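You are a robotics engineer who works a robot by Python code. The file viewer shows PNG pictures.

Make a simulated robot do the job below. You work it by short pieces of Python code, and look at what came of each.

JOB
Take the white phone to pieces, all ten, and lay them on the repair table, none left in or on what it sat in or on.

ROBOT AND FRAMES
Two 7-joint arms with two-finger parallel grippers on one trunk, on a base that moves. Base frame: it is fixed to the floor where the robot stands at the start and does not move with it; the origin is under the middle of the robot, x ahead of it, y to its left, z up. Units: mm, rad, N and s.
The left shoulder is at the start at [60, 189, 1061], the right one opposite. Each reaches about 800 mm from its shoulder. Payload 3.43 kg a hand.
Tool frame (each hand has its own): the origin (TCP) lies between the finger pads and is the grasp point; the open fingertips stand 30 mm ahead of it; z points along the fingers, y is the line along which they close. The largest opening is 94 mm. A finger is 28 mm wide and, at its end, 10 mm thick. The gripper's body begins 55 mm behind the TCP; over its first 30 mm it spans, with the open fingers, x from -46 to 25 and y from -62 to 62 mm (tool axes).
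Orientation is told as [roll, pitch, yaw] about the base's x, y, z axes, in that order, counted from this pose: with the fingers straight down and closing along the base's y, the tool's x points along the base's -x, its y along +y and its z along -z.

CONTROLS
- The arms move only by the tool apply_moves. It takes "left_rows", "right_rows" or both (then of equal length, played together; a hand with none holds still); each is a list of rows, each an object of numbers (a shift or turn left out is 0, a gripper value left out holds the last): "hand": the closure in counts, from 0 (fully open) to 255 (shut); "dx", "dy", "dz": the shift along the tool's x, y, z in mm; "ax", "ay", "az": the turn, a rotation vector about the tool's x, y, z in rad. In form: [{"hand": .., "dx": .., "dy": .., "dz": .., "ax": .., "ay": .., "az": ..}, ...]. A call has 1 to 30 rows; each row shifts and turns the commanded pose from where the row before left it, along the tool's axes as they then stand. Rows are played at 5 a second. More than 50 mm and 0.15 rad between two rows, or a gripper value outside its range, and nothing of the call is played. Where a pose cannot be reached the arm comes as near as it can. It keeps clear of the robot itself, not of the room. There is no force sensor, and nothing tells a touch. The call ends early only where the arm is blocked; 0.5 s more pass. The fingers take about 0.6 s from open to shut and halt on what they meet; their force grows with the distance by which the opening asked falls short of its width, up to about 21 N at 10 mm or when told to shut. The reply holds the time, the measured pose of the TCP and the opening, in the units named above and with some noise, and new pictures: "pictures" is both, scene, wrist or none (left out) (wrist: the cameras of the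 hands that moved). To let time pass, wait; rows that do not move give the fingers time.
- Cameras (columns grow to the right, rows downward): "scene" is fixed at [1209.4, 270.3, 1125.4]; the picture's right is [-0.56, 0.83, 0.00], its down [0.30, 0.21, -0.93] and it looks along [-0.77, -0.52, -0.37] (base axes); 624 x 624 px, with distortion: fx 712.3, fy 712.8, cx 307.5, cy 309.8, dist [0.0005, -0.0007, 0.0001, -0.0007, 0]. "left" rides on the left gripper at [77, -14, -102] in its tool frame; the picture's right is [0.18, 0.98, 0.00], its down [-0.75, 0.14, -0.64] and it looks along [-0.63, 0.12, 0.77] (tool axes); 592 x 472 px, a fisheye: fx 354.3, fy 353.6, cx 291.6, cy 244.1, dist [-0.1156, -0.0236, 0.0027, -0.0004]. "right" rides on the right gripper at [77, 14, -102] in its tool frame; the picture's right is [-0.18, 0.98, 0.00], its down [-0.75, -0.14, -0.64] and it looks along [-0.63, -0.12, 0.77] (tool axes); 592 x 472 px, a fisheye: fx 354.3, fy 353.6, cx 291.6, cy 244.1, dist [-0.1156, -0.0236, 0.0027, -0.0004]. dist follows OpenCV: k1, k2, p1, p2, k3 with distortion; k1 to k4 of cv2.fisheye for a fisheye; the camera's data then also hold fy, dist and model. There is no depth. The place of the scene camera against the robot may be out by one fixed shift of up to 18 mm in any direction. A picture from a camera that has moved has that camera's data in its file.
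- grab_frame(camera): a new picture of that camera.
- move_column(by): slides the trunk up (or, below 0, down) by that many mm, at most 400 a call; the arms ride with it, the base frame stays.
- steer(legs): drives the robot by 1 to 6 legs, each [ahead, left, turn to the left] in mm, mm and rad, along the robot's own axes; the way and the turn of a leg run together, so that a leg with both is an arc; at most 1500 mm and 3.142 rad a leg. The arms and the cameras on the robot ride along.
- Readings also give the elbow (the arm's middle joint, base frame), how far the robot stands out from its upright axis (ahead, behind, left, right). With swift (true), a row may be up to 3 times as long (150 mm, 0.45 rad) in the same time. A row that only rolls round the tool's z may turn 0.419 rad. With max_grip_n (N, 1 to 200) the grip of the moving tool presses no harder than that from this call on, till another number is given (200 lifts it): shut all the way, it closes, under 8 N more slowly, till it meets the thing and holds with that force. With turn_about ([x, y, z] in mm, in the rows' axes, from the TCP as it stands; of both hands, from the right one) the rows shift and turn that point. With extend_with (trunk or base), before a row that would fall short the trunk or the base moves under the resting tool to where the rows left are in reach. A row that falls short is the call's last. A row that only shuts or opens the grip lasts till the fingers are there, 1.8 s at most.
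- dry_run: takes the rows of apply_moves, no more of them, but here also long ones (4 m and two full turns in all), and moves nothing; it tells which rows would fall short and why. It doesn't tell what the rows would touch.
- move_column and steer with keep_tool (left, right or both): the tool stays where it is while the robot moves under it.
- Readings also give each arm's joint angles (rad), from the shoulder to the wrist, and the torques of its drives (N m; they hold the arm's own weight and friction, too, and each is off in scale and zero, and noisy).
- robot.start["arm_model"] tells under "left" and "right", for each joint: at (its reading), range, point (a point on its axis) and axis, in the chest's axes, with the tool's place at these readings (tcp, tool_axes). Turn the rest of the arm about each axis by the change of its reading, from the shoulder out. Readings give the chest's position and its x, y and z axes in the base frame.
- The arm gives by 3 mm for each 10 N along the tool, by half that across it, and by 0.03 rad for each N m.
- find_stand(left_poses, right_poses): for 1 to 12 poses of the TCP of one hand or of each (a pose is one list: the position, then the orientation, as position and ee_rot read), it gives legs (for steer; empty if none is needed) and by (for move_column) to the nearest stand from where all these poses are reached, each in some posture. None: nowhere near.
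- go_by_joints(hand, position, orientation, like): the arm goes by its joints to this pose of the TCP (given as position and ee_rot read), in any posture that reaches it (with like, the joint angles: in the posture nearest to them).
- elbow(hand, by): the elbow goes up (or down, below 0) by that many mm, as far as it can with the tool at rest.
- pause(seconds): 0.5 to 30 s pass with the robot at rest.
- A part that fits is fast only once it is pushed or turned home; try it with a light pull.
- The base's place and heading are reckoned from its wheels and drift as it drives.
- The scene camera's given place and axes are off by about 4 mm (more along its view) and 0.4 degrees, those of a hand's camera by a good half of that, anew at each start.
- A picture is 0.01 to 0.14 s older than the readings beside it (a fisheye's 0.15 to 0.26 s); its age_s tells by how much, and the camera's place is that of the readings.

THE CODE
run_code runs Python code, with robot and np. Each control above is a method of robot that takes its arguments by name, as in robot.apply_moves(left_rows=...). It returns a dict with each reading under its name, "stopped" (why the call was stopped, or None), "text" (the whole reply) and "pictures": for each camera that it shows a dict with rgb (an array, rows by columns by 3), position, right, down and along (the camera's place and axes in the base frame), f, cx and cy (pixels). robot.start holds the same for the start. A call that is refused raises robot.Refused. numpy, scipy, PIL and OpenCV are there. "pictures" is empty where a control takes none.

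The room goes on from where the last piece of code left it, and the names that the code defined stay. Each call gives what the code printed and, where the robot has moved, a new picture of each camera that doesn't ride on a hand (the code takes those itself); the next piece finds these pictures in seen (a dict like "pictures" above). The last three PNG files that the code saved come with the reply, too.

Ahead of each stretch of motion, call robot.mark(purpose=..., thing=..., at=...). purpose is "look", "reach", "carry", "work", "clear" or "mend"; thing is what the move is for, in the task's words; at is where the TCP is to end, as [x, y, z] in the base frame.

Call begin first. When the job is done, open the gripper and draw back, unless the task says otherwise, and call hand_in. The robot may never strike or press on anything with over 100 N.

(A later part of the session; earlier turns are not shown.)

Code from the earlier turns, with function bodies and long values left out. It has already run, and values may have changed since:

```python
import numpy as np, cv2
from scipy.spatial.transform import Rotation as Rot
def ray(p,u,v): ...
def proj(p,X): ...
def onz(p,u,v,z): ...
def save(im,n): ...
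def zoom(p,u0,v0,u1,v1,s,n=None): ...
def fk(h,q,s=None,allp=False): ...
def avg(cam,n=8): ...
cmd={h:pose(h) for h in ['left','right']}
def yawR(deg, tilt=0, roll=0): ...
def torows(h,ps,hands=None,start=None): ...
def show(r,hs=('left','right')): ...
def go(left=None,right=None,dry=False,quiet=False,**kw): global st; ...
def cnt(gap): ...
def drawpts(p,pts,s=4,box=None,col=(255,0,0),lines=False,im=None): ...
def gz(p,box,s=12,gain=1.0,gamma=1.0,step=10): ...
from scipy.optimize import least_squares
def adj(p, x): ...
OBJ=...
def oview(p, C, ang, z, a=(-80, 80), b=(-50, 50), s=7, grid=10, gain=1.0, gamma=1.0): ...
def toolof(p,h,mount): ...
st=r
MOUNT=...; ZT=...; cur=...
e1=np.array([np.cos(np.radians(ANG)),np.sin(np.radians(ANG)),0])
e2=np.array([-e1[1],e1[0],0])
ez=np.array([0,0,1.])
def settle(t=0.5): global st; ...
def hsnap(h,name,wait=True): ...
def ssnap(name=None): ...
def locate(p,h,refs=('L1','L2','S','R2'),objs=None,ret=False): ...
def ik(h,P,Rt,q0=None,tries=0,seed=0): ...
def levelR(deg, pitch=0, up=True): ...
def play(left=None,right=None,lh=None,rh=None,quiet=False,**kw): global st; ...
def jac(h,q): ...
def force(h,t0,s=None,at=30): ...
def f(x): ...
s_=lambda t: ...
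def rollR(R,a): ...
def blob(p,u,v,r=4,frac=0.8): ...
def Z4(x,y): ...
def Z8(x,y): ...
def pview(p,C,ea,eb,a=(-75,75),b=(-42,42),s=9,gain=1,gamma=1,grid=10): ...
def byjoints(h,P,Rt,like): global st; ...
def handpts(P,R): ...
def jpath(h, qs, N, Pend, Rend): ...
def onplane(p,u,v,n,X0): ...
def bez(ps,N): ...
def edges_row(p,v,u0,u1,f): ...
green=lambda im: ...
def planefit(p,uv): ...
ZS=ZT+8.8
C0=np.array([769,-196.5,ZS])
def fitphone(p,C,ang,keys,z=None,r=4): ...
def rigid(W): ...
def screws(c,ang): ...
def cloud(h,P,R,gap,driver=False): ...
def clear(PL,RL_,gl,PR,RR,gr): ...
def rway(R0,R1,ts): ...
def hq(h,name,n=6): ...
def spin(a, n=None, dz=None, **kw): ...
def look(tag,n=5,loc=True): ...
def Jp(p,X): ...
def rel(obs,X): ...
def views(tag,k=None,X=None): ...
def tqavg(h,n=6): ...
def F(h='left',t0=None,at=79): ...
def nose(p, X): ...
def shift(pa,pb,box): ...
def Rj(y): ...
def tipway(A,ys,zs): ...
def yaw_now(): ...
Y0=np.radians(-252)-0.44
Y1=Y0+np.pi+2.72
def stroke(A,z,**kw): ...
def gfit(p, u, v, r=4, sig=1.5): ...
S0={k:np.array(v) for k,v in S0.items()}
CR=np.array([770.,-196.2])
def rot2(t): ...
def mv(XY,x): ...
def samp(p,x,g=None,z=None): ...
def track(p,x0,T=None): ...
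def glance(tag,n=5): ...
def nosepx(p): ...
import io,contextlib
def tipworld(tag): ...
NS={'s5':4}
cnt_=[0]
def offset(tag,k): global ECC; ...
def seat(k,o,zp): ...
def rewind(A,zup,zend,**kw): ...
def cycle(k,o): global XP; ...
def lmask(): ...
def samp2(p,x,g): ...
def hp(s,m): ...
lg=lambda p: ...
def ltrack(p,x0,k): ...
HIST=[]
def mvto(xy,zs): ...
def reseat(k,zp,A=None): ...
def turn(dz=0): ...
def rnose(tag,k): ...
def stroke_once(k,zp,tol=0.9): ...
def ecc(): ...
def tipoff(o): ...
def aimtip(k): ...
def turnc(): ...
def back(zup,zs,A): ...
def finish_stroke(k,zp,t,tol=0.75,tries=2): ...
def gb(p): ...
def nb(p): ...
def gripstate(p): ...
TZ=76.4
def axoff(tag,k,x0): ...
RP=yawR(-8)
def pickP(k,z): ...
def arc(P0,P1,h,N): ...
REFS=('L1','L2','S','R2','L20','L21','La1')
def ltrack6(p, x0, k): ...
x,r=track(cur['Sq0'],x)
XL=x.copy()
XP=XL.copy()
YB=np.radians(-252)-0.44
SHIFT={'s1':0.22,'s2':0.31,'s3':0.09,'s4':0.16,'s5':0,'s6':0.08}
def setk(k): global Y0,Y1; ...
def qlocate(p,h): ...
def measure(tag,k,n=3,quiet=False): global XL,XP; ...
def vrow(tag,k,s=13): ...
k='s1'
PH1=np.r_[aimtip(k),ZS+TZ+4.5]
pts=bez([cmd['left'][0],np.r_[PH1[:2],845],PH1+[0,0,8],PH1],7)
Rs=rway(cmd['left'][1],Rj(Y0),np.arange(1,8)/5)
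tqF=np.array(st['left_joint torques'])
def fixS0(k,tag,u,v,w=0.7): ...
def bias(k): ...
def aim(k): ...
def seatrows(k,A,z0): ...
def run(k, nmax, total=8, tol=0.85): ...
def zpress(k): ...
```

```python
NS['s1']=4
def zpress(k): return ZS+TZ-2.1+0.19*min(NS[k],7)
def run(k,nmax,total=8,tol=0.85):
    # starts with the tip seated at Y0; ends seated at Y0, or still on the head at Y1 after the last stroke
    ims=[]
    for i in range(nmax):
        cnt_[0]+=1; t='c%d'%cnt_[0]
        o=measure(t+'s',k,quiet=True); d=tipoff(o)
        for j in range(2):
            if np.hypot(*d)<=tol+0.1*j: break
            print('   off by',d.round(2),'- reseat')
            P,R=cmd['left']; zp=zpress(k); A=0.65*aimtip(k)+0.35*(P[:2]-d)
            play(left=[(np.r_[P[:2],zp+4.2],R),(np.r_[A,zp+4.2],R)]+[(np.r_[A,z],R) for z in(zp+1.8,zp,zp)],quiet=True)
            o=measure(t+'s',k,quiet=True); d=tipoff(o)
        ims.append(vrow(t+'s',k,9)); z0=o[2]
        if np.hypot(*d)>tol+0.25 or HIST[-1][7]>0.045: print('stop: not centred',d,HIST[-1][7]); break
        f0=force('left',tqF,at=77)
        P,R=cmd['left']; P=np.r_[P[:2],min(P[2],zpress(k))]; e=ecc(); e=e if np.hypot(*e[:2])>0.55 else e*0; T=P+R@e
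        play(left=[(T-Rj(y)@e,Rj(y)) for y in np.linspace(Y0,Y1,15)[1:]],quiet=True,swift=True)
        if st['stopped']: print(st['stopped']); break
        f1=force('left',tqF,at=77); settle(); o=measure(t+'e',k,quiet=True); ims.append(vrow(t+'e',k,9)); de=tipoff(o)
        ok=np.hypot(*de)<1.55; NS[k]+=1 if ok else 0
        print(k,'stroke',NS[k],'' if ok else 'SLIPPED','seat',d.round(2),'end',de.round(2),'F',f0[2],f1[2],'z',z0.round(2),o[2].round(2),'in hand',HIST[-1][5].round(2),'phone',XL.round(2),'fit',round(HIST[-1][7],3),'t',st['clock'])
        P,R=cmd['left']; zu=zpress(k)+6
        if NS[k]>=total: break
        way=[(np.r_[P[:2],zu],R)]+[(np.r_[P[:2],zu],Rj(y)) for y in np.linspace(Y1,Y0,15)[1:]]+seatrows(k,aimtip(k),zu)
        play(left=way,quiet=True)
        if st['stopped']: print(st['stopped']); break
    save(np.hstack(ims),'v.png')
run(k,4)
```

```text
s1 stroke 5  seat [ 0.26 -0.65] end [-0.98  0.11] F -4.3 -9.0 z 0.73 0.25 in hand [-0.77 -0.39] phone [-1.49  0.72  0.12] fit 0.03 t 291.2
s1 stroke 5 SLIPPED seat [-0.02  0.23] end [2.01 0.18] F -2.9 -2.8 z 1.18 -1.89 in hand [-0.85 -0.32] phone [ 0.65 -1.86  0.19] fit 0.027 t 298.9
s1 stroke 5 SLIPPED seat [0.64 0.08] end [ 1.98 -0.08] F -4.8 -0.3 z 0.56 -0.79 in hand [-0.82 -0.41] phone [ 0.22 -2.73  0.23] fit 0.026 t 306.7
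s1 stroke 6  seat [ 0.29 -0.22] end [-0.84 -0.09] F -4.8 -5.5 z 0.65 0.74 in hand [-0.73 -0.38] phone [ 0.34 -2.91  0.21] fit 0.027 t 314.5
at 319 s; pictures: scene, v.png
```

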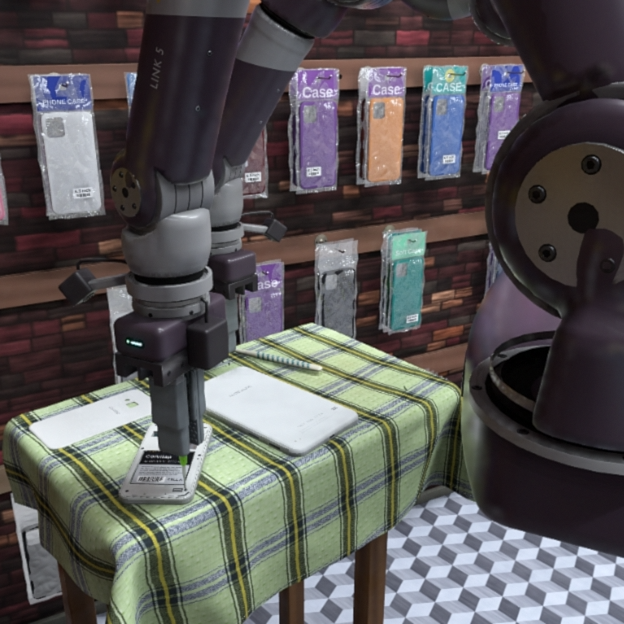

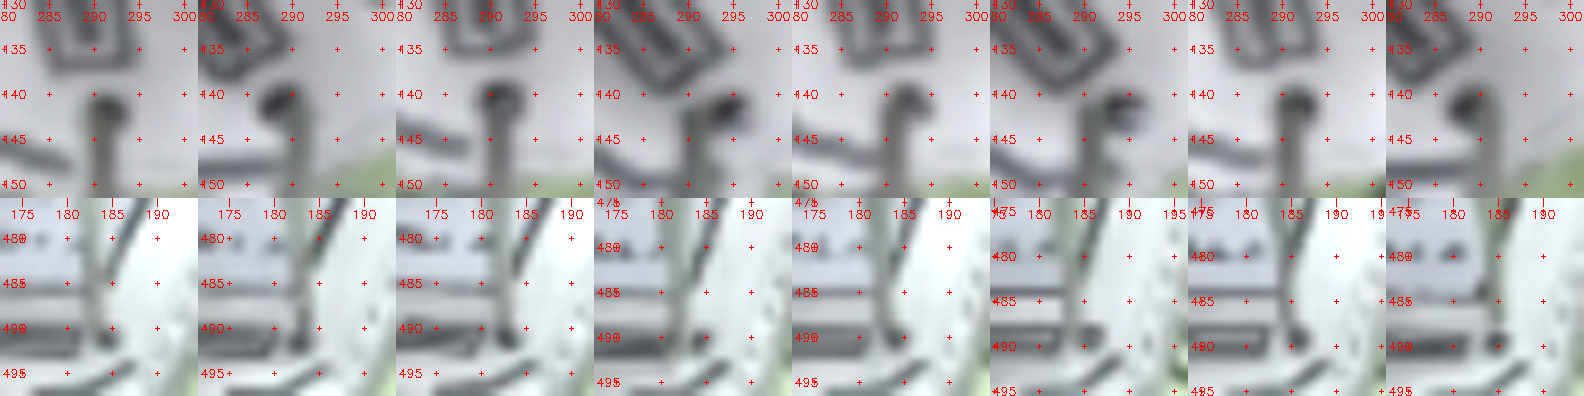

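```python
def phone_frame(x):
    a=np.radians(18.1)+x[2]; ea=np.array([np.cos(a),np.sin(a),0]); return np.r_[mv(np.array([770.2,-196.3]),x),ZS],ea,np.array([-ea[1],ea[0],0]),np.degrees(a)
settle(); o=measure('h0',k); C,ea,eb,hd=phone_frame(XL); print(C,hd)
im=oview(cur['Lh0'],C,hd,ZS-3,(-80,80),(-45,45),8,10); save(im,'a.png')
RHo=levelR(hd,45,up=False); corner=C-50*ea; corner[2]=ZT+2.0
PHo=corner-RHo@[14,0,30]; print(PHo)
e,qho=ik('right',PHo,RHo,[0.1,0.9,0.4,1.5,-1.9,-0.9,0.1]); print(e,qho.round(2))
for kk in('s1','s2','s3','s4','s6'): print(kk,round(min(clear(np.r_[mv(S0[kk],XL),814],yawR(y),11.5,PHo,RHo,68.4) for y in range(0,360,10)),1))
c=cloud('right',PHo,RHo,78); print('cam',c[-12:].min(0).round(),c[-12:].max(0).round())
print(fk('right',qho,allp=True).round()); show(st)
```

```text
h0 axis-screw [-0.45 -0.65  1.05] tip [-0.19  0.04] err [-1.53  0.25  2.01] in hand [-0.71 -0.33 76.35] fit 0.025 7152 184
[ 770.61472997 -199.00105205  738.54293718] 30.58471745864388
[ 717.83112113 -230.19819113  762.85563556]
2.243267379668475e-05 [-0.11  1.12  0.25  1.28 -2.22 -1.02  0.57]
s1 56.8
s2 59.4
s3 16.1
s4 9.1
s6 1.1
cam [ 572. -305.  766.] [ 612. -266.  800.]
[[ 480.  147.  963.]
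 [ 480.  147. 1063.]
 [ 515.    8. 1132.]
 [ 554. -150. 1129.]
 [ 572. -219. 1070.]
 [ 593. -304.  908.]
 [ 636. -279.  858.]
 [ 718. -230.  763.]]
t 319.1 stopped None {}
left [ 802.8 -148.3  816.4] [-0.004, -0.004, 1.662] gap 11.1 err [-1.7  0.4  2.4] [ 0.004 -0.004  0.003] q [-0.279, 0.389, 0.649, 1.716, -0.007, 0.389, -2.896] tq [-0.09, -10.29, -7.64, -1.68, 0.08, -0.03, 0.07]
right [ 574.1 -293.7  785.9] [0.006, 0.001, -0.14] gap 9.0 err [ 1.7 -0.5 -0.7] [-0.006  0.001  0.   ] q [-0.079, 0.827, 0.319, 1.429, 0.002, 0.571, -1.223] tq [-0.06, -10.16, -7.55, -3.83, 0.03, -0.04, 0.03]
at 319 s; pictures: scene, a.png
```

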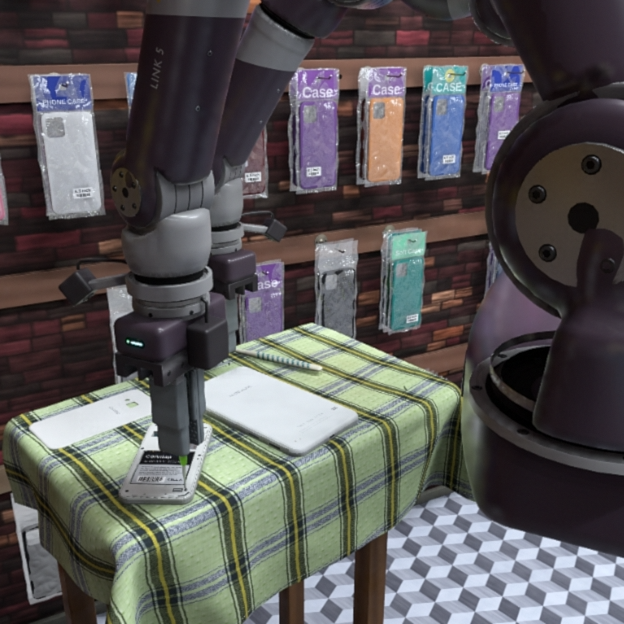

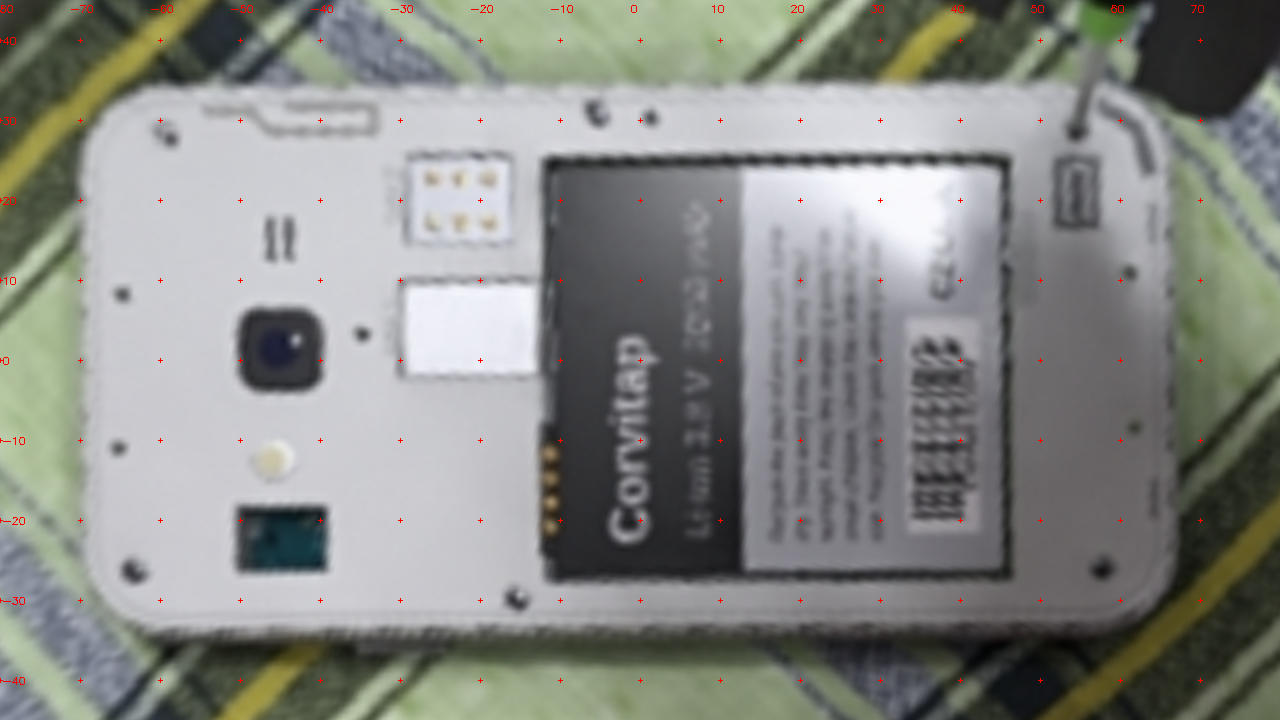

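```python
def sideview(p,x,sg,gain=1.1):
    C,ea,eb,hd=phone_frame(x); return pview(p,np.r_[C[:2],ZT]+sg*34.2*eb,ea,ez,(-75,75),(-4,14),9,gain,1,10)
xa4=track(cur['Sa4'],np.zeros(3))[0]
save(np.vstack([sideview(cur['Sa1'],np.zeros(3),1),sideview(cur['Sq0'],np.array([-0.546,2.29,0.128]),1),sideview(cur['La4'],xa4,1),sideview(cur['L20'],np.zeros(3),1),sideview(cur['La1'],np.zeros(3),-1,1.8),sideview(cur['Lh0'],XL,-1,1.8),sideview(cur['La5'],xa4,-1,1.8)]),'a.png')
```

```text
at 319 s; pictures: a.png
```

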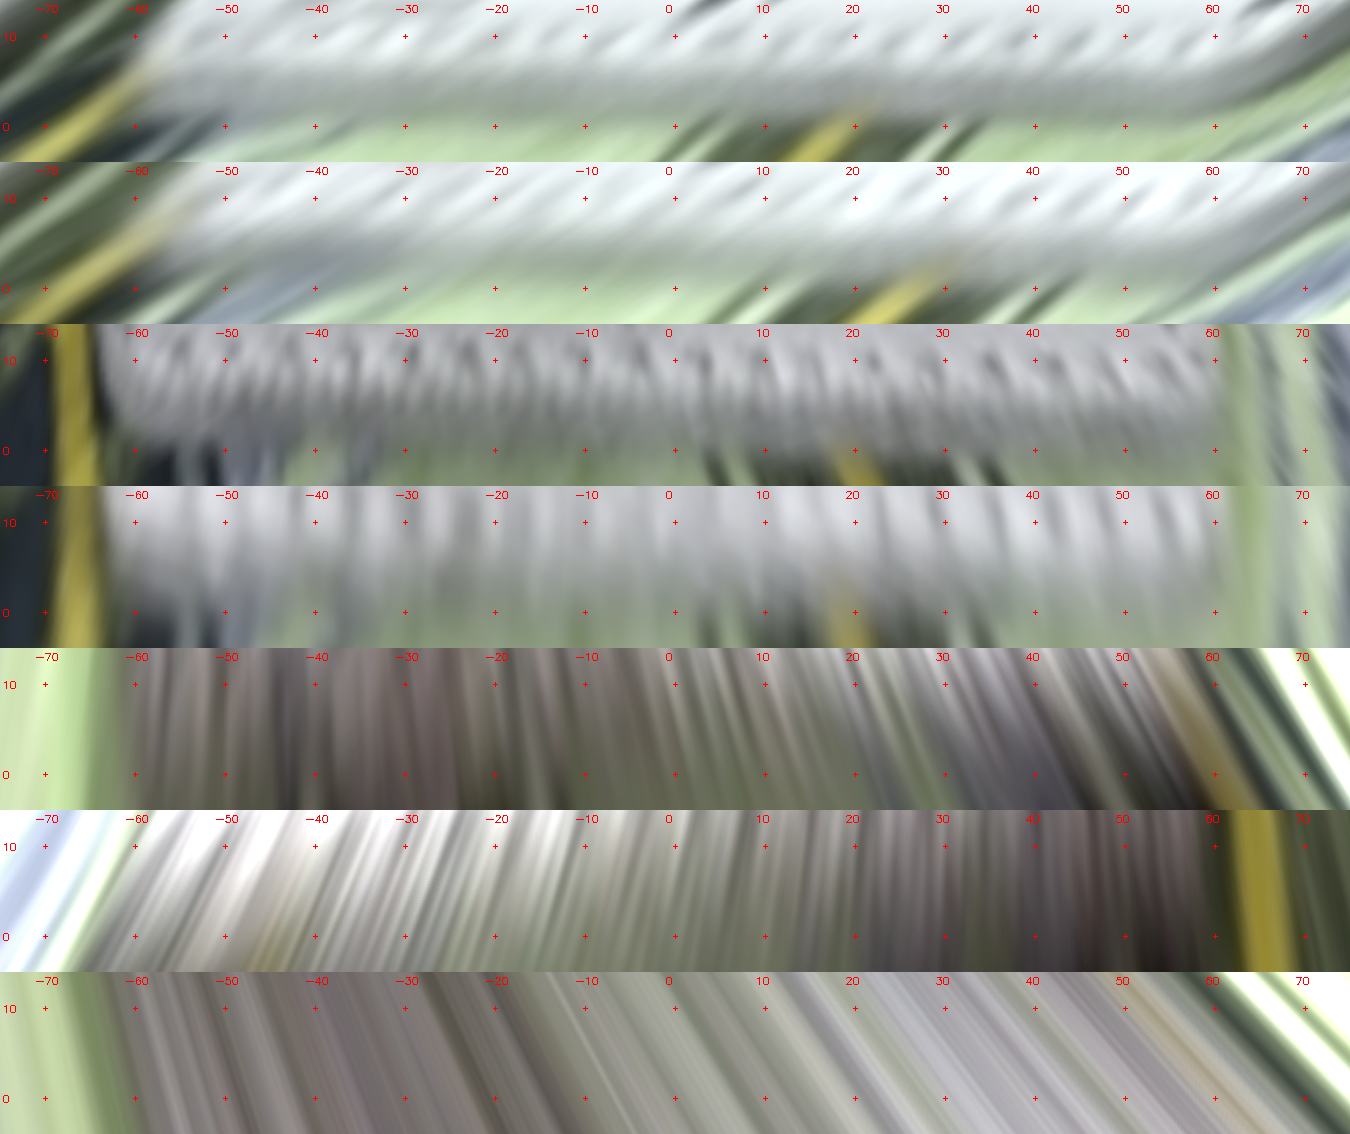

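```python
qr=np.array(st['right_joint angles']); PL_,RL_=cmd['left']
Pup=cmd['right'][0]+[15,25,55]; e,qu=ik('right',Pup,RP,qr)
Ppre=PHo-22*ea+[0,0,62]; e,qp=ik('right',Ppre,RHo,qho); print(qu.round(2),qp.round(2))
for nm,qa_,qb_ in(('direct',qr,qp),('raised',qu,qp)):
    print(nm)
    for t in np.linspace(0,1,9):
        P,R=fk('right',qa_+(qb_-qa_)*t); c=cloud('right',P,R,80); print(round(t,2),P.round(),'minz',c[:,2].min().round(),'miny',c[:,1].min().round(),'clear',round(clear(PL_,RL_,11,P,R,80)))
```

```text
[-0.12  0.65  0.32  1.57  0.    0.6  -1.18] [-0.07  0.98  0.22  1.35 -2.29 -1.09  0.63]
direct
0.0 [ 574. -292.  789.] minz 758.0 miny -361.0 clear 131
0.12 [ 563. -344.  792.] minz 750.0 miny -402.0 clear 146
0.25 [ 576. -388.  803.] minz 754.0 miny -447.0 clear 156
0.38 [ 606. -415.  817.] minz 763.0 miny -474.0 clear 157
0.5 [ 647. -418.  828.] minz 771.0 miny -478.0 clear 148
0.62 [ 686. -397.  833.] minz 777.0 miny -457.0 clear 133
0.75 [ 713. -355.  832.] minz 780.0 miny -412.0 clear 102
0.88 [ 718. -300.  828.] minz 784.0 miny -374.0 clear 76
1.0 [ 699. -241.  825.] minz 794.0 miny -369.0 clear 68
raised
0.0 [ 587. -268.  842.] minz 812.0 miny -336.0 clear 109
0.12 [ 576. -324.  839.] minz 798.0 miny -382.0 clear 125
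0.25 [ 587. -372.  845.] minz 795.0 miny -431.0 clear 137
0.38 [ 616. -402.  852.] minz 798.0 miny -462.0 clear 141
0.5 [ 655. -409.  857.] minz 800.0 miny -469.0 clear 136
0.62 [ 692. -391.  855.] minz 799.0 miny -450.0 clear 124
0.75 [ 717. -351.  846.] minz 795.0 miny -408.0 clear 96
0.88 [ 720. -298.  835.] minz 791.0 miny -372.0 clear 73
1.0 [ 699. -241.  825.] minz 794.0 miny -369.0 clear 68
at 319 s; pictures: none, as the robot has not moved
```

```python
def wristpath(h,qa,qb,Ps,ts):
    out=[]; 
    for P,t in zip(Ps,ts):
        q0=qa+(qb-qa)*t
        def f(y):
            q=q0.copy(); q[:4]=y; return np.r_[fk(h,q)[0]-P,8*(y-q0[:4])*[1,1,6,1]]
        q=q0.copy(); q[:4]=least_squares(f,q0[:4]).x; out.append(q)
    return out
Pv=np.array([625,-285,832.]); tv=0.55
qv=wristpath('right',qr,qp,[Pv],[tv])[0]; qv[4]=-0.75; qv[6]=qr[6]+(qp[6]-qr[6])*0.4; qv=wristpath('right',qv,qv,[Pv],[0])[0]; Pv,Rv=fk('right',qv); print(qv.round(2))
P1=cmd['right'][0]+[8,45,42]; e,qu=ik('right',P1,RP,qr); mz=[]
for t in np.linspace(0,1,7):
    P,R=fk('right',qu+(qv-qu)*t); c=cloud('right',P,R,60); mz.append(c[:,2].min()); print(round(t,2),P.round(),'minz',c[:,2].min().round(),'miny',c[:,1].min().round(),'clear',round(clear(PL_,RL_,11,P,R,60)))
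Pab=PHo-3*ea+[0,0,16]; e,qab=ik('right',Pab,RHo,qho)
N=13; ts=np.clip(np.arange(1,N+1)/(N-2),0,1); Ps=bez([Pv,Pv+[35,20,0],Pab+[-8,-5,45],Pab],N)
Q=wristpath('right',qv,qab,Ps,ts); way=[(P,fk('right',q)[1]) for P,q in zip(Ps,Q)]; way[-3:]=[(P,RHo) for P in Ps[-3:]]
print([(round(cloud('right',P,R,80)[:,2].min()),round(clear(PL_,RL_,11,P,R,80))) for P,R in way])
print([round(float(np.linalg.norm([r['ax'],r['ay'],r['az']])),2) for r in torows('right',way,start=(Pv,Rv))])
```

```text
[-0.09  0.66  0.27  1.94 -0.75 -0.34 -0.48]
0.0 [ 580. -248.  829.] minz 799.0 miny -316.0 clear 111
0.17 [ 573. -264.  824.] minz 790.0 miny -325.0 clear 117
0.33 [ 571. -277.  822.] minz 784.0 miny -331.0 clear 120
0.5 [ 577. -287.  822.] minz 781.0 miny -336.0 clear 120
0.67 [ 588. -292.  824.] minz 780.0 miny -342.0 clear 116
0.83 [ 605. -292.  827.] minz 781.0 miny -341.0 clear 105
1.0 [ 625. -285.  832.] minz 786.0 miny -334.0 clear 90
[(782, 90), (783, 88), (783, 86), (784, 83), (784, 80), (782, 78), (780, 74), (776, 71), (771, 68), (766, 65), (760, 63), (753, 62), (748, 62)]
[0.07, 0.07, 0.08, 0.09, 0.09, 0.1, 0.1, 0.1, 0.11, 0.11, 0.13, 0.0, 0.0]
at 319 s; pictures: none, as the robot has not moved
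```

```python
robot.mark(purpose='reach',thing='phone (to hold it still)',at=[float(x) for x in PHo])
go(right=[dict(P=P1,n=3,hand=cnt(50))],quiet=True)
byjoints('right',Pv,Rv,qv)
d=robot.dry_run(right_rows=torows('right',way))['text']; print(d); assert d.startswith('every')
play(right=way,rh=[cnt(g) for g in np.minimum(np.linspace(58,120,13),80)])
p=hsnap('right','Rh1'); hq('right','Rh1',5); REFS=REFS+('Lh0','La4'); cur['Rh1']=p=locate(cur['Rh1'],'right',refs=REFS); ssnap('Sh1')
Pr,Rr=toolof(p,'right',MOUNT['right']); print('corner in phone frame',np.array([ea,eb,ez])@(Pr+Rr@[14,0,30]-np.r_[C[:2],ZT]))
th=np.linspace(0,2*np.pi,81); 
def rim(C,ea,eb,z):
    pts=[]
    for (sa,sb),a0 in zip(((1,1),(-1,1),(-1,-1),(1,-1)),(0,90,180,270)):
        for a in np.radians(np.linspace(a0,a0+90,8)): pts.append(np.r_[C[:2],z]+(sa*56.7+11*np.cos(a))*ea+(sb*23.2+11*np.sin(a))*eb)
    return np.array(pts+pts[:1])
im=drawpts(p,rim(C,ea,eb,ZT+4),4,(130,60,450,280),lines=True); save(im[::-1,::-1].copy(),'a.png')
im=drawpts(cur['Sh1'],np.array([[x,y,30] for x in(14,-14) for y in(40,50,-40,-50)])@Rr.T+Pr,7,(120,350,270,470),col=(0,255,255)); save(im,'b.png')
```

```text
t 321.6 stopped None {}
right [ 625.2 -285.8  833. ] [-0.445, -0.372, -0.002] gap 50.2 err [ 0.2 -0.8  1. ] [0.001 0.005 0.001] q [-0.094, 0.642, 0.3, 1.918, -0.74, -0.335, -0.483] tq [0.39, -8.28, -7.09, -2.74, 0.1, -0.92, 0.05]
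every row is in reach
t 324.6 stopped None {"right joints allow a turn about the tool's z of": [2.443, -3.491]}
right [ 716.8 -232.2  777.6] [-0.002, -0.789, 0.533] gap 80.4 err [ 1.6 -0.5 -1.3] [ 0.003 -0.004  0.001] q [-0.11, 1.208, -0.019, 1.47, -2.211, -1.011, 0.552] tq [-0.13, -11.43, -7.04, -3.0, 0.56, -0.9, 0.0]
no match
corner in phone frame [-53.11241895  -1.18668919  16.50418658]
at 325 s; pictures: scene, a.png, b.png
```

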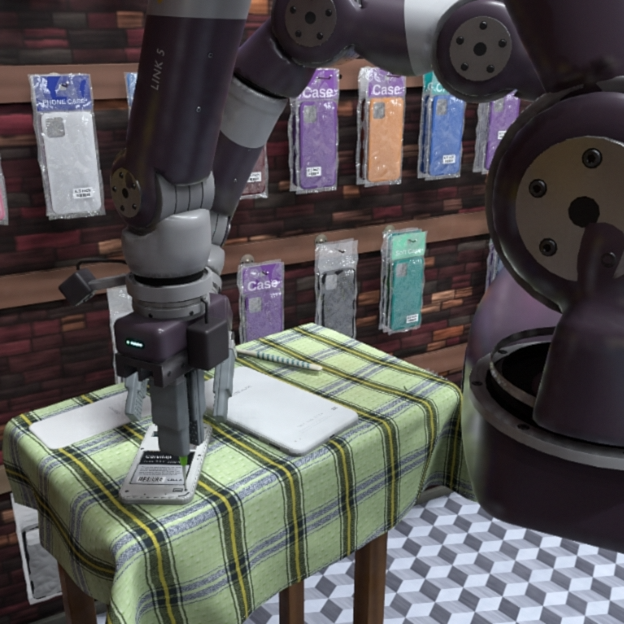

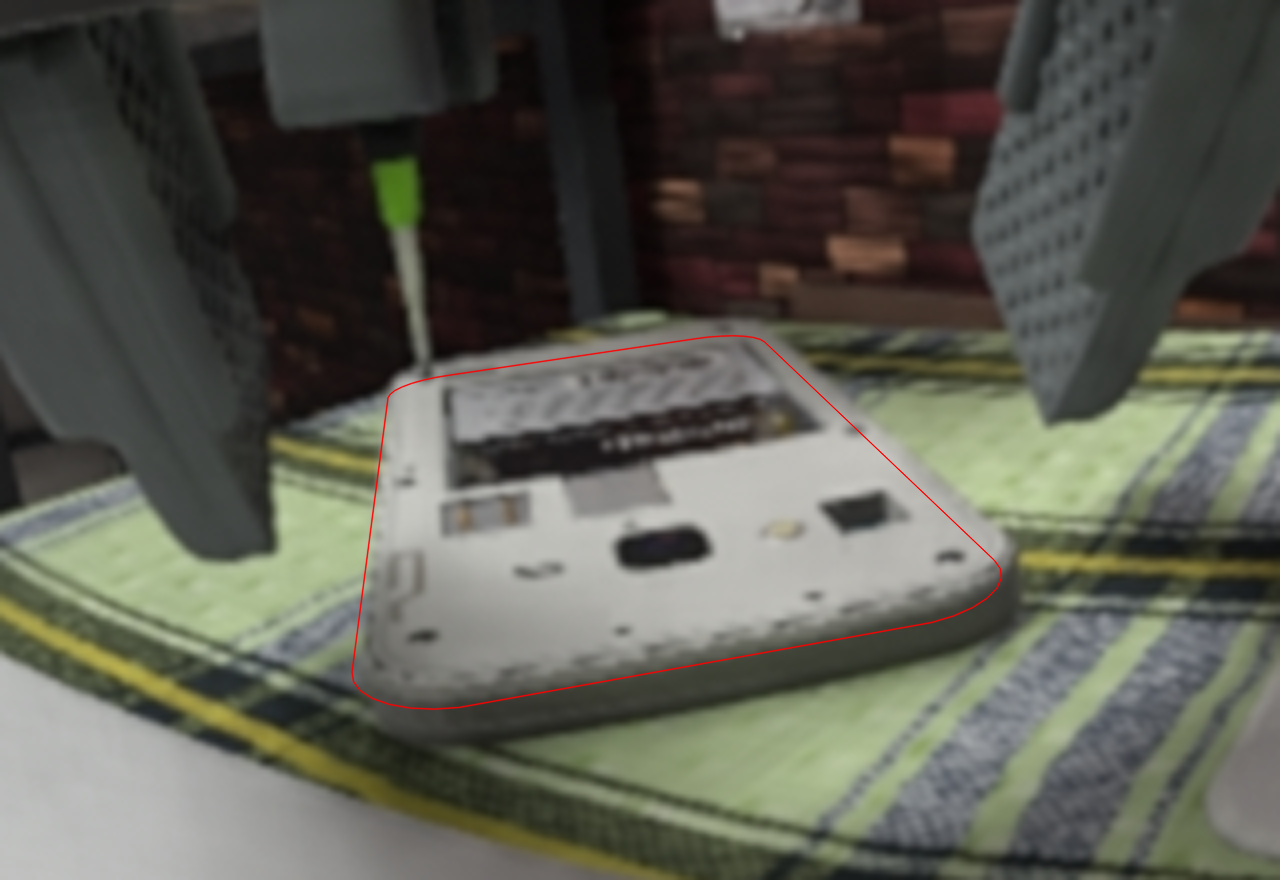

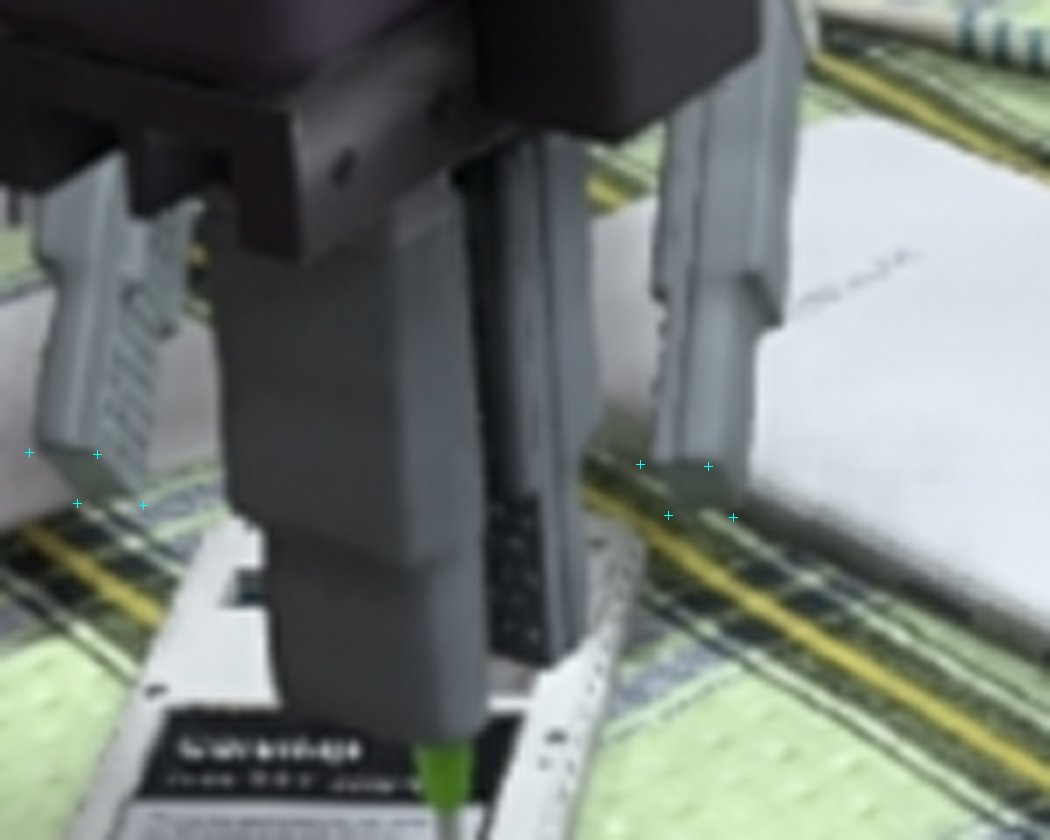

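```python
MK=dict(S0); 
for n,(a,b) in dict(h4=(-61.2,7.1),h5=(-61.6,-11.7),h3=(-32,2.4)).items(): MK[n]=(C0+a*e1+b*e2)[:2]+[0.05,0.2]
def pnp(p,obs,x,h='right',zs={}):
    Xs=np.array([np.r_[mv(MK[k],x),ZS+zs.get(k,0)] for k in obs]); uv=np.array(list(obs.values()))
    f=lambda y:np.r_[((proj(adj(p,y),Xs)-uv)/0.35).ravel(),y[:3]/2.5,y[3:]/0.005]
    s=least_squares(f,np.zeros(6),x_scale=[1,1,1,.003,.003,.003]); q=adj(p,s.x); print('res',np.abs(proj(q,Xs)-uv).max(1).round(1),s.x.round(3)); return q
fl=lambda x,y:(130+(1279-x+.5)/4-.5,60+(879-y+.5)/4-.5)
obs={k_:fl(*v) for k_,v in dict(s5=(424,636),s6=(950,556),s3=(404,483),s4=(851,429),h4=(623,630),h5=(814,596),h3=(631,524),s2=(724,329)).items()}
q=pnp(cur['Rh1'],obs,XL); Pr,Rr=toolof(q,'right',MOUNT['right']); Mp=np.array([ea,eb,ez])
cn=Mp@(Pr+Rr@[14,0,30]-np.r_[C[:2],ZT]); print('corner',cn.round(2),'rot err',Rot.from_matrix(Rr@RHo.T).as_rotvec().round(4),'cmd corner',(Mp@(cmd['right'][0]+RHo@[14,0,30]-np.r_[C[:2],ZT])).round(2))
im=drawpts(q,np.array([[x,y,30] for x in(14,-14) for y in(40.2,-40.2)])@Rr.T+Pr,4,(130,60,450,280),col=(0,255,255)); im=drawpts(q,rim(C,ea,eb,ZT+4),4,(130,60,450,280),lines=True,im=im); save(im[::-1,::-1].copy(),'a.png')
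```

```text
res [0.1 0.2 0.1 0.8 0.2 0.5 0.1 0.5] [ 1.444  0.772  0.186 -0.002 -0.003  0.006]
corner [-52.64  -0.08  17.61] rot err [ 0.0065 -0.0028 -0.0065] cmd corner [-53.  -0.  18.]
at 325 s; pictures: a.png
```

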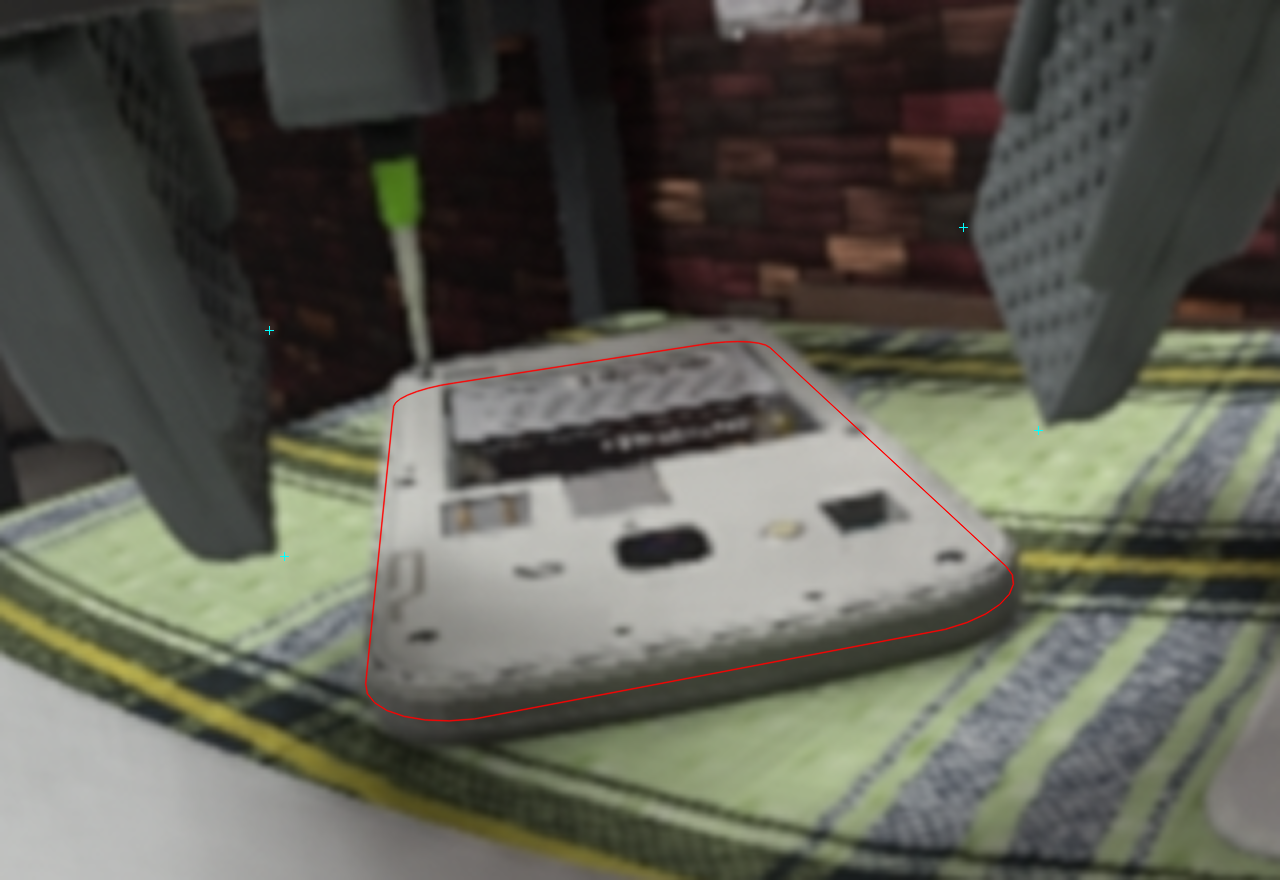

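```python
PHo2=PHo+[0,0,-1.1]; tqR=np.array(st['right_joint torques'])
go(right=[dict(P=PHo2,n=3,ease=True,hand=cnt(75)),dict(hand=255,n=1)],max_grip_n=18)
p=hsnap('right','Rh2'); hq('right','Rh2',5); print(force('right',tqR),st['right_finger_gap'])
o=measure('h2',k); print(XL)
save(zoom(cur['Rh2'],130,60,450,280,4)[::-1,::-1].copy(),'a.png'); save(vrow('h2',k,16),'v.png')
```

```text
t 326.6 stopped None {"right joints allow a turn about the tool's z of": [2.443, -3.491]}
right [ 717.7 -229.4  762.6] [0.0, -0.787, 0.531] gap 68.8 err [-0.1  0.8  0.8] [ 0.002 -0.002  0.002] q [-0.117, 1.243, -0.009, 1.443, -2.197, -0.993, 0.538] tq [0.15, -9.64, -6.57, -2.82, 0.35, -0.75, 0.01]
[ 0.   0.4 -2.4] 68.8
h2 axis-screw [-0.63 -0.48  0.29] tip [-0.22  0.4 ] err [-0.9   2.05  1.25] in hand [-0.89 -0.5  76.05] fit 0.025 7172 243
[ 1.07951138 -1.03035738  0.21556524]
at 328 s; pictures: scene, a.png, v.png
```

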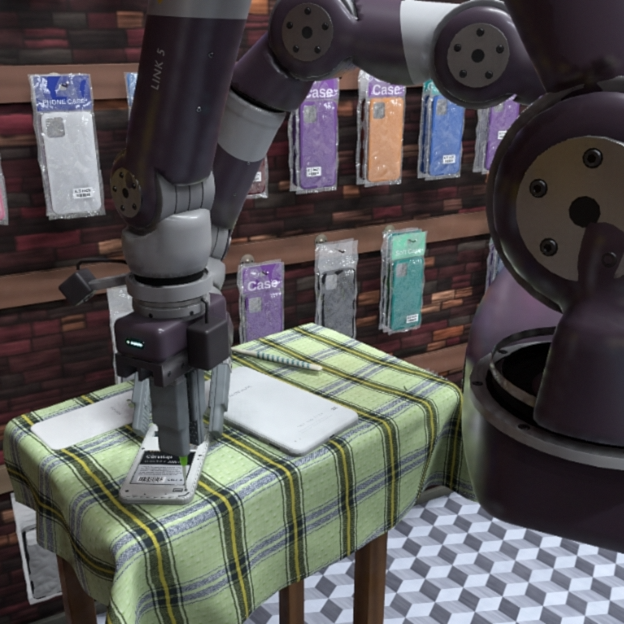

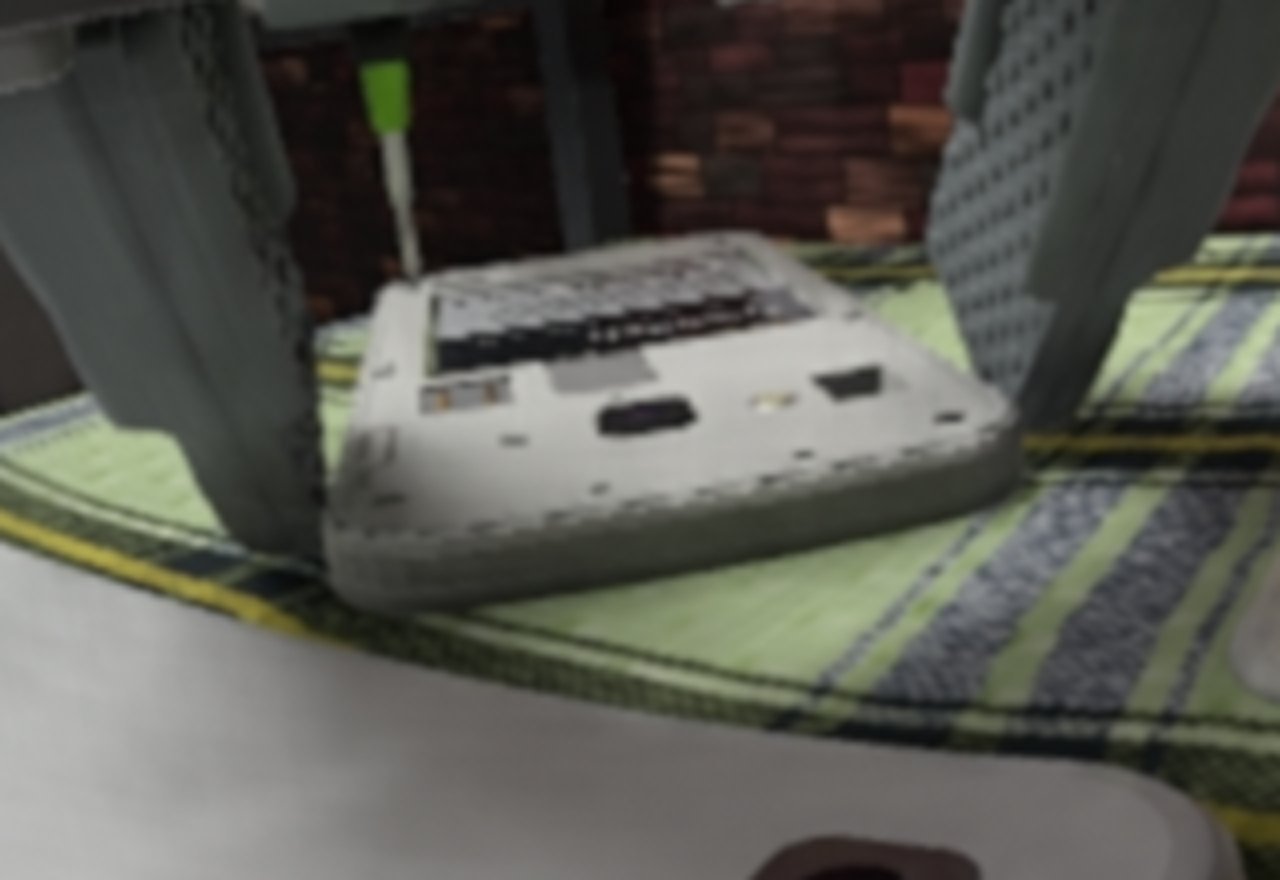

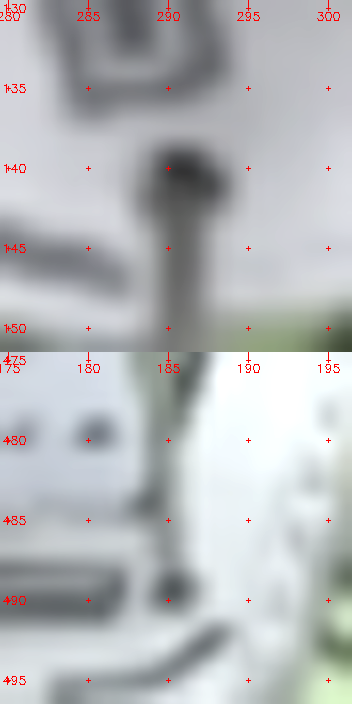

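```python
REFS=('L1','L2','S','R2','L20','L21','La1')
def ppoly(x): return mv(CR+np.array([[a,b] for a,b in((-75,-41),(-75,41),(75,41),(75,-41))])@np.array([e1[:2],e2[:2]]),x)
OBJ['phone2']=ppoly(np.zeros(3)); OBJ['phone3']=ppoly(XL)
HIST.pop(); o=measure('h2',k)
cur['RH']=pnp(cur['Rh2'],{k_:fl(*v) for k_,v in dict(s5=(388,498),s6=(948,417),s3=(384,371),s4=(851,313),h4=(600,488),h5=(802,455),h3=(612,398)).items()},XL)
def rgrab(tag,n=4):
    cur['R'+tag]=dict(cur['RH'],rgb=avg('right',n)['rgb']); return cur['R'+tag]
def rheight(tag,k):
    p=cur['R'+tag]; X=np.r_[mv(S0[k],XL),ZS+31.5]; n=np.array(nose(p,X)); b=shift(cur['RH'],p,(265,160,310,185))
    d=ray(p,*(n-b)); t=((X-p['position'])[:2]@d[:2])/(d[:2]@d[:2]); return round(float((p['position']+t*d)[2]-X[2]),2)
_measure=measure
def measure(tag,k,n=3,quiet=False):
    o=_measure(tag,k,n,quiet); rgrab(tag); return o
def vrow(tag,k,s=13):
    X=np.r_[mv(S0[k],XL),ZS]; ims=[]
    for c in 'LSR':
        p=cur[c+tag]; u,v=(291,138) if c=='L' else np.round(proj(p,X)).astype(int); hw=11
        ims.append(gz(p,(u-hw,v-hw+(-4 if c=='S' else 3),u+hw,v+hw+(-4 if c=='S' else 3)),s,1.15,1,5))
    return np.vstack(ims)
def zpress(k): return ZS+TZ-1.7+0.2*min(NS[k],7)
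def run(k,nmax,total=8,tol=0.85):
    ims=[]
    for i in range(nmax):
        cnt_[0]+=1; t='c%d'%cnt_[0]
        o=measure(t+'s',k,quiet=True); d=tipoff(o)
        for j in range(2):
            if np.hypot(*d)<=tol+0.1*j: break
            print('   off by',d.round(2),'- reseat')
            P,R=cmd['left']; zp=zpress(k); A=0.65*aimtip(k)+0.35*(P[:2]-d)
            play(left=[(np.r_[P[:2],zp+4.0],R),(np.r_[A,zp+4.0],R)]+[(np.r_[A,z],R) for z in(zp+1.7,zp,zp)],quiet=True)
            o=measure(t+'s',k,quiet=True); d=tipoff(o)
        ims.append(vrow(t+'s',k,9)); z0=o[2]
        if np.hypot(*d)>tol+0.25 or HIST[-1][7]>0.05: print('stop: not centred',d,HIST[-1][7]); break
        f0=force('left',tqF,at=77)
        P,R=cmd['left']; P=np.r_[P[:2],min(P[2],zpress(k))]; e=ecc(); e=e if np.hypot(*e[:2])>0.55 else e*0; T=P+R@e
        play(left=[(T-Rj(y)@e,Rj(y)) for y in np.linspace(Y0,Y1,15)[1:]],quiet=True,swift=True)
        if st['stopped']: print(st['stopped']); break
        f1=force('left',tqF,at=77); settle(); o=measure(t+'e',k,quiet=True); ims.append(vrow(t+'e',k,9)); de=tipoff(o)
        ok=np.hypot(*de)<1.55; NS[k]+=1 if ok else 0
        try: hh=(rheight(t+'s',k),rheight(t+'e',k))
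        except Exception: hh=None
        print(k,'stroke',NS[k],'' if ok else 'SLIPPED','seat',d.round(2),'end',de.round(2),'F',f0[2],f1[2],'z',z0.round(2),o[2].round(2),'h',hh,'in hand',HIST[-1][5].round(2),'phone',XL.round(2),'fit',round(HIST[-1][7],3),'t',st['clock'])
        P,R=cmd['left']; zu=zpress(k)+5.7
        if NS[k]>=total: break
        way=[(np.r_[P[:2],zu],R)]+[(np.r_[P[:2],zu],Rj(y)) for y in np.linspace(Y1,Y0,15)[1:]]+seatrows(k,aimtip(k),zu)
        play(left=way,quiet=True)
        if st['stopped']: print(st['stopped']); break
    save(np.hstack(ims),'v.png')
robot.mark(purpose='work',thing='second screw',at=[float(x) for x in cmd['left'][0]])
run(k,2)
```

```text
h2 axis-screw [-0.61 -0.52  0.47] tip [-0.18  0.36] err [-0.85  2.01  1.43] in hand [-0.88 -0.51 76.04] fit 0.026 7143 192
res [0.3 0.3 0.3 0.5 0.3 0.3 0.4] [-0.027  0.199  1.725  0.003  0.004  0.006]
s1 stroke 7  seat [-0.19  0.38] end [-0.27  0.12] F -3.3 -6.9 z 0.43 0.5 h (1.16, 0.7) in hand [-1.04 -0.4 ] phone [ 1.03 -1.42  0.21] fit 0.028 t 331.3
s1 stroke 8  seat [0.65 0.08] end [0.21 0.09] F -2.7 -0.5 z 1.63 0.74 h (1.63, 0.55) in hand [-0.77 -0.45] phone [ 1.02 -1.27  0.21] fit 0.027 t 339.0
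at 339 s; pictures: scene, v.png
```

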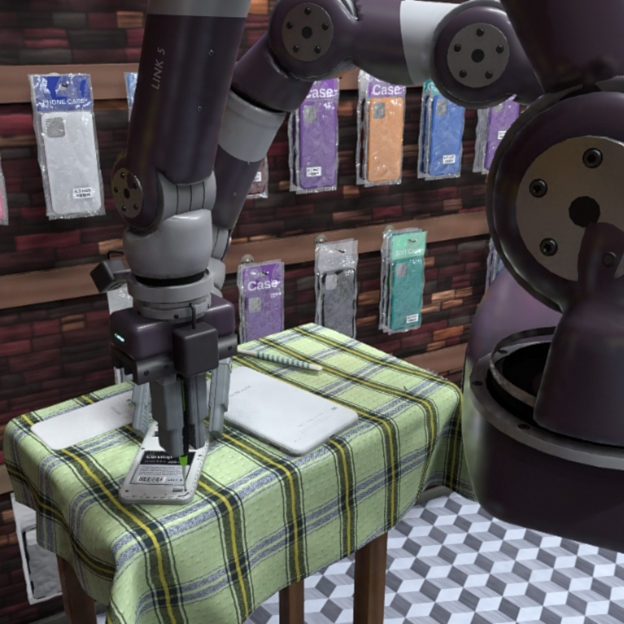

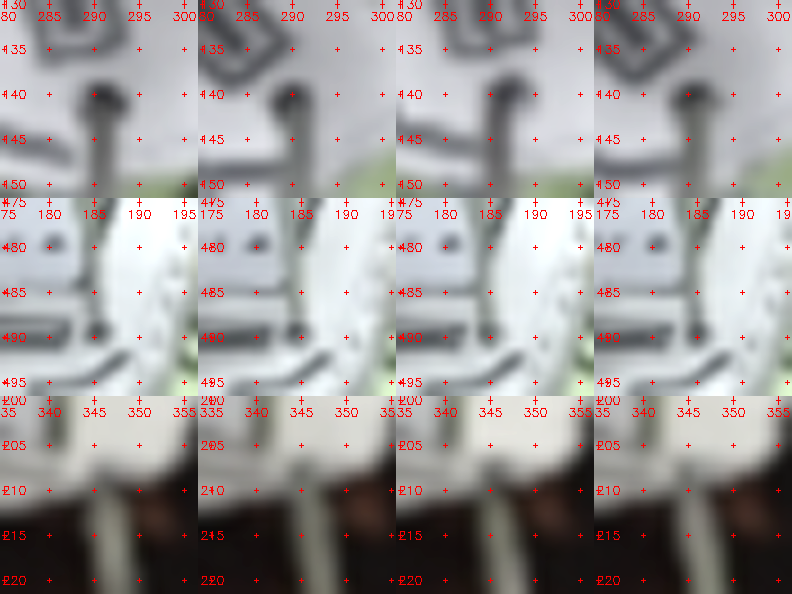

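```python
def goto(knew):
    global k
    ya=Y1; P,R=cmd['left']; k=knew; setk(k); Ph=np.r_[aimtip(k),ZS+TZ+4.0]; zu=ZS+TZ+9
    pts=bez([np.r_[P[:2],zu-2],np.r_[P[:2],zu+3],np.r_[Ph[:2],zu+3],np.r_[Ph[:2],zu-2]],14)
    way=[(np.r_[P[:2],zu-2],R)]+[(p,Rj(y)) for p,y in zip(pts,np.linspace(ya,Y0,15)[1:])]+[(Ph+[0,0,1.2],Rj(Y0)),(Ph,Rj(Y0)),(Ph,Rj(Y0))]
    d=robot.dry_run(left_rows=torows('left',way))['text']
    if not d.startswith('every'): print(d); return
    robot.mark(purpose='reach',thing='next screw',at=[float(x) for x in Ph])
    play(left=way,swift=True); o=measure(k+'h',k); save(vrow(k+'h',k,18),'v.png'); save(zoom(cur['L'+k+'h'],0,0,592,472,2),'a.png')
    print('predicted',proj(cur['L'+k+'h'],np.r_[mv(S0[k],XL),ZS]).round(1))
goto('s2'); tqF=np.array(st['left_joint torques'])
```

```text
t 342.6 stopped None {"left joints allow a turn about the tool's z of": [0.0, -5.76]}
left [ 832.9 -192.9  818.4] [0.0, -0.001, 1.754] gap 11.1 err [-1.7 -1.2 -0.5] [ 0.    -0.001  0.001] q [-0.183, 0.48, 0.611, 1.562, 0.0, 0.487, -2.908] tq [0.07, -12.4, -9.14, -2.76, -0.03, -0.15, 0.1]
s2h axis-screw [-1.08  1.36  3.19] tip [-0.68  1.97] err [-0.12 -0.53 -0.81] in hand [-0.58 -0.52 76.12] fit 0.033 5032 0
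predicted [290.7 135.7]
at 343 s; pictures: scene, v.png, a.png
```

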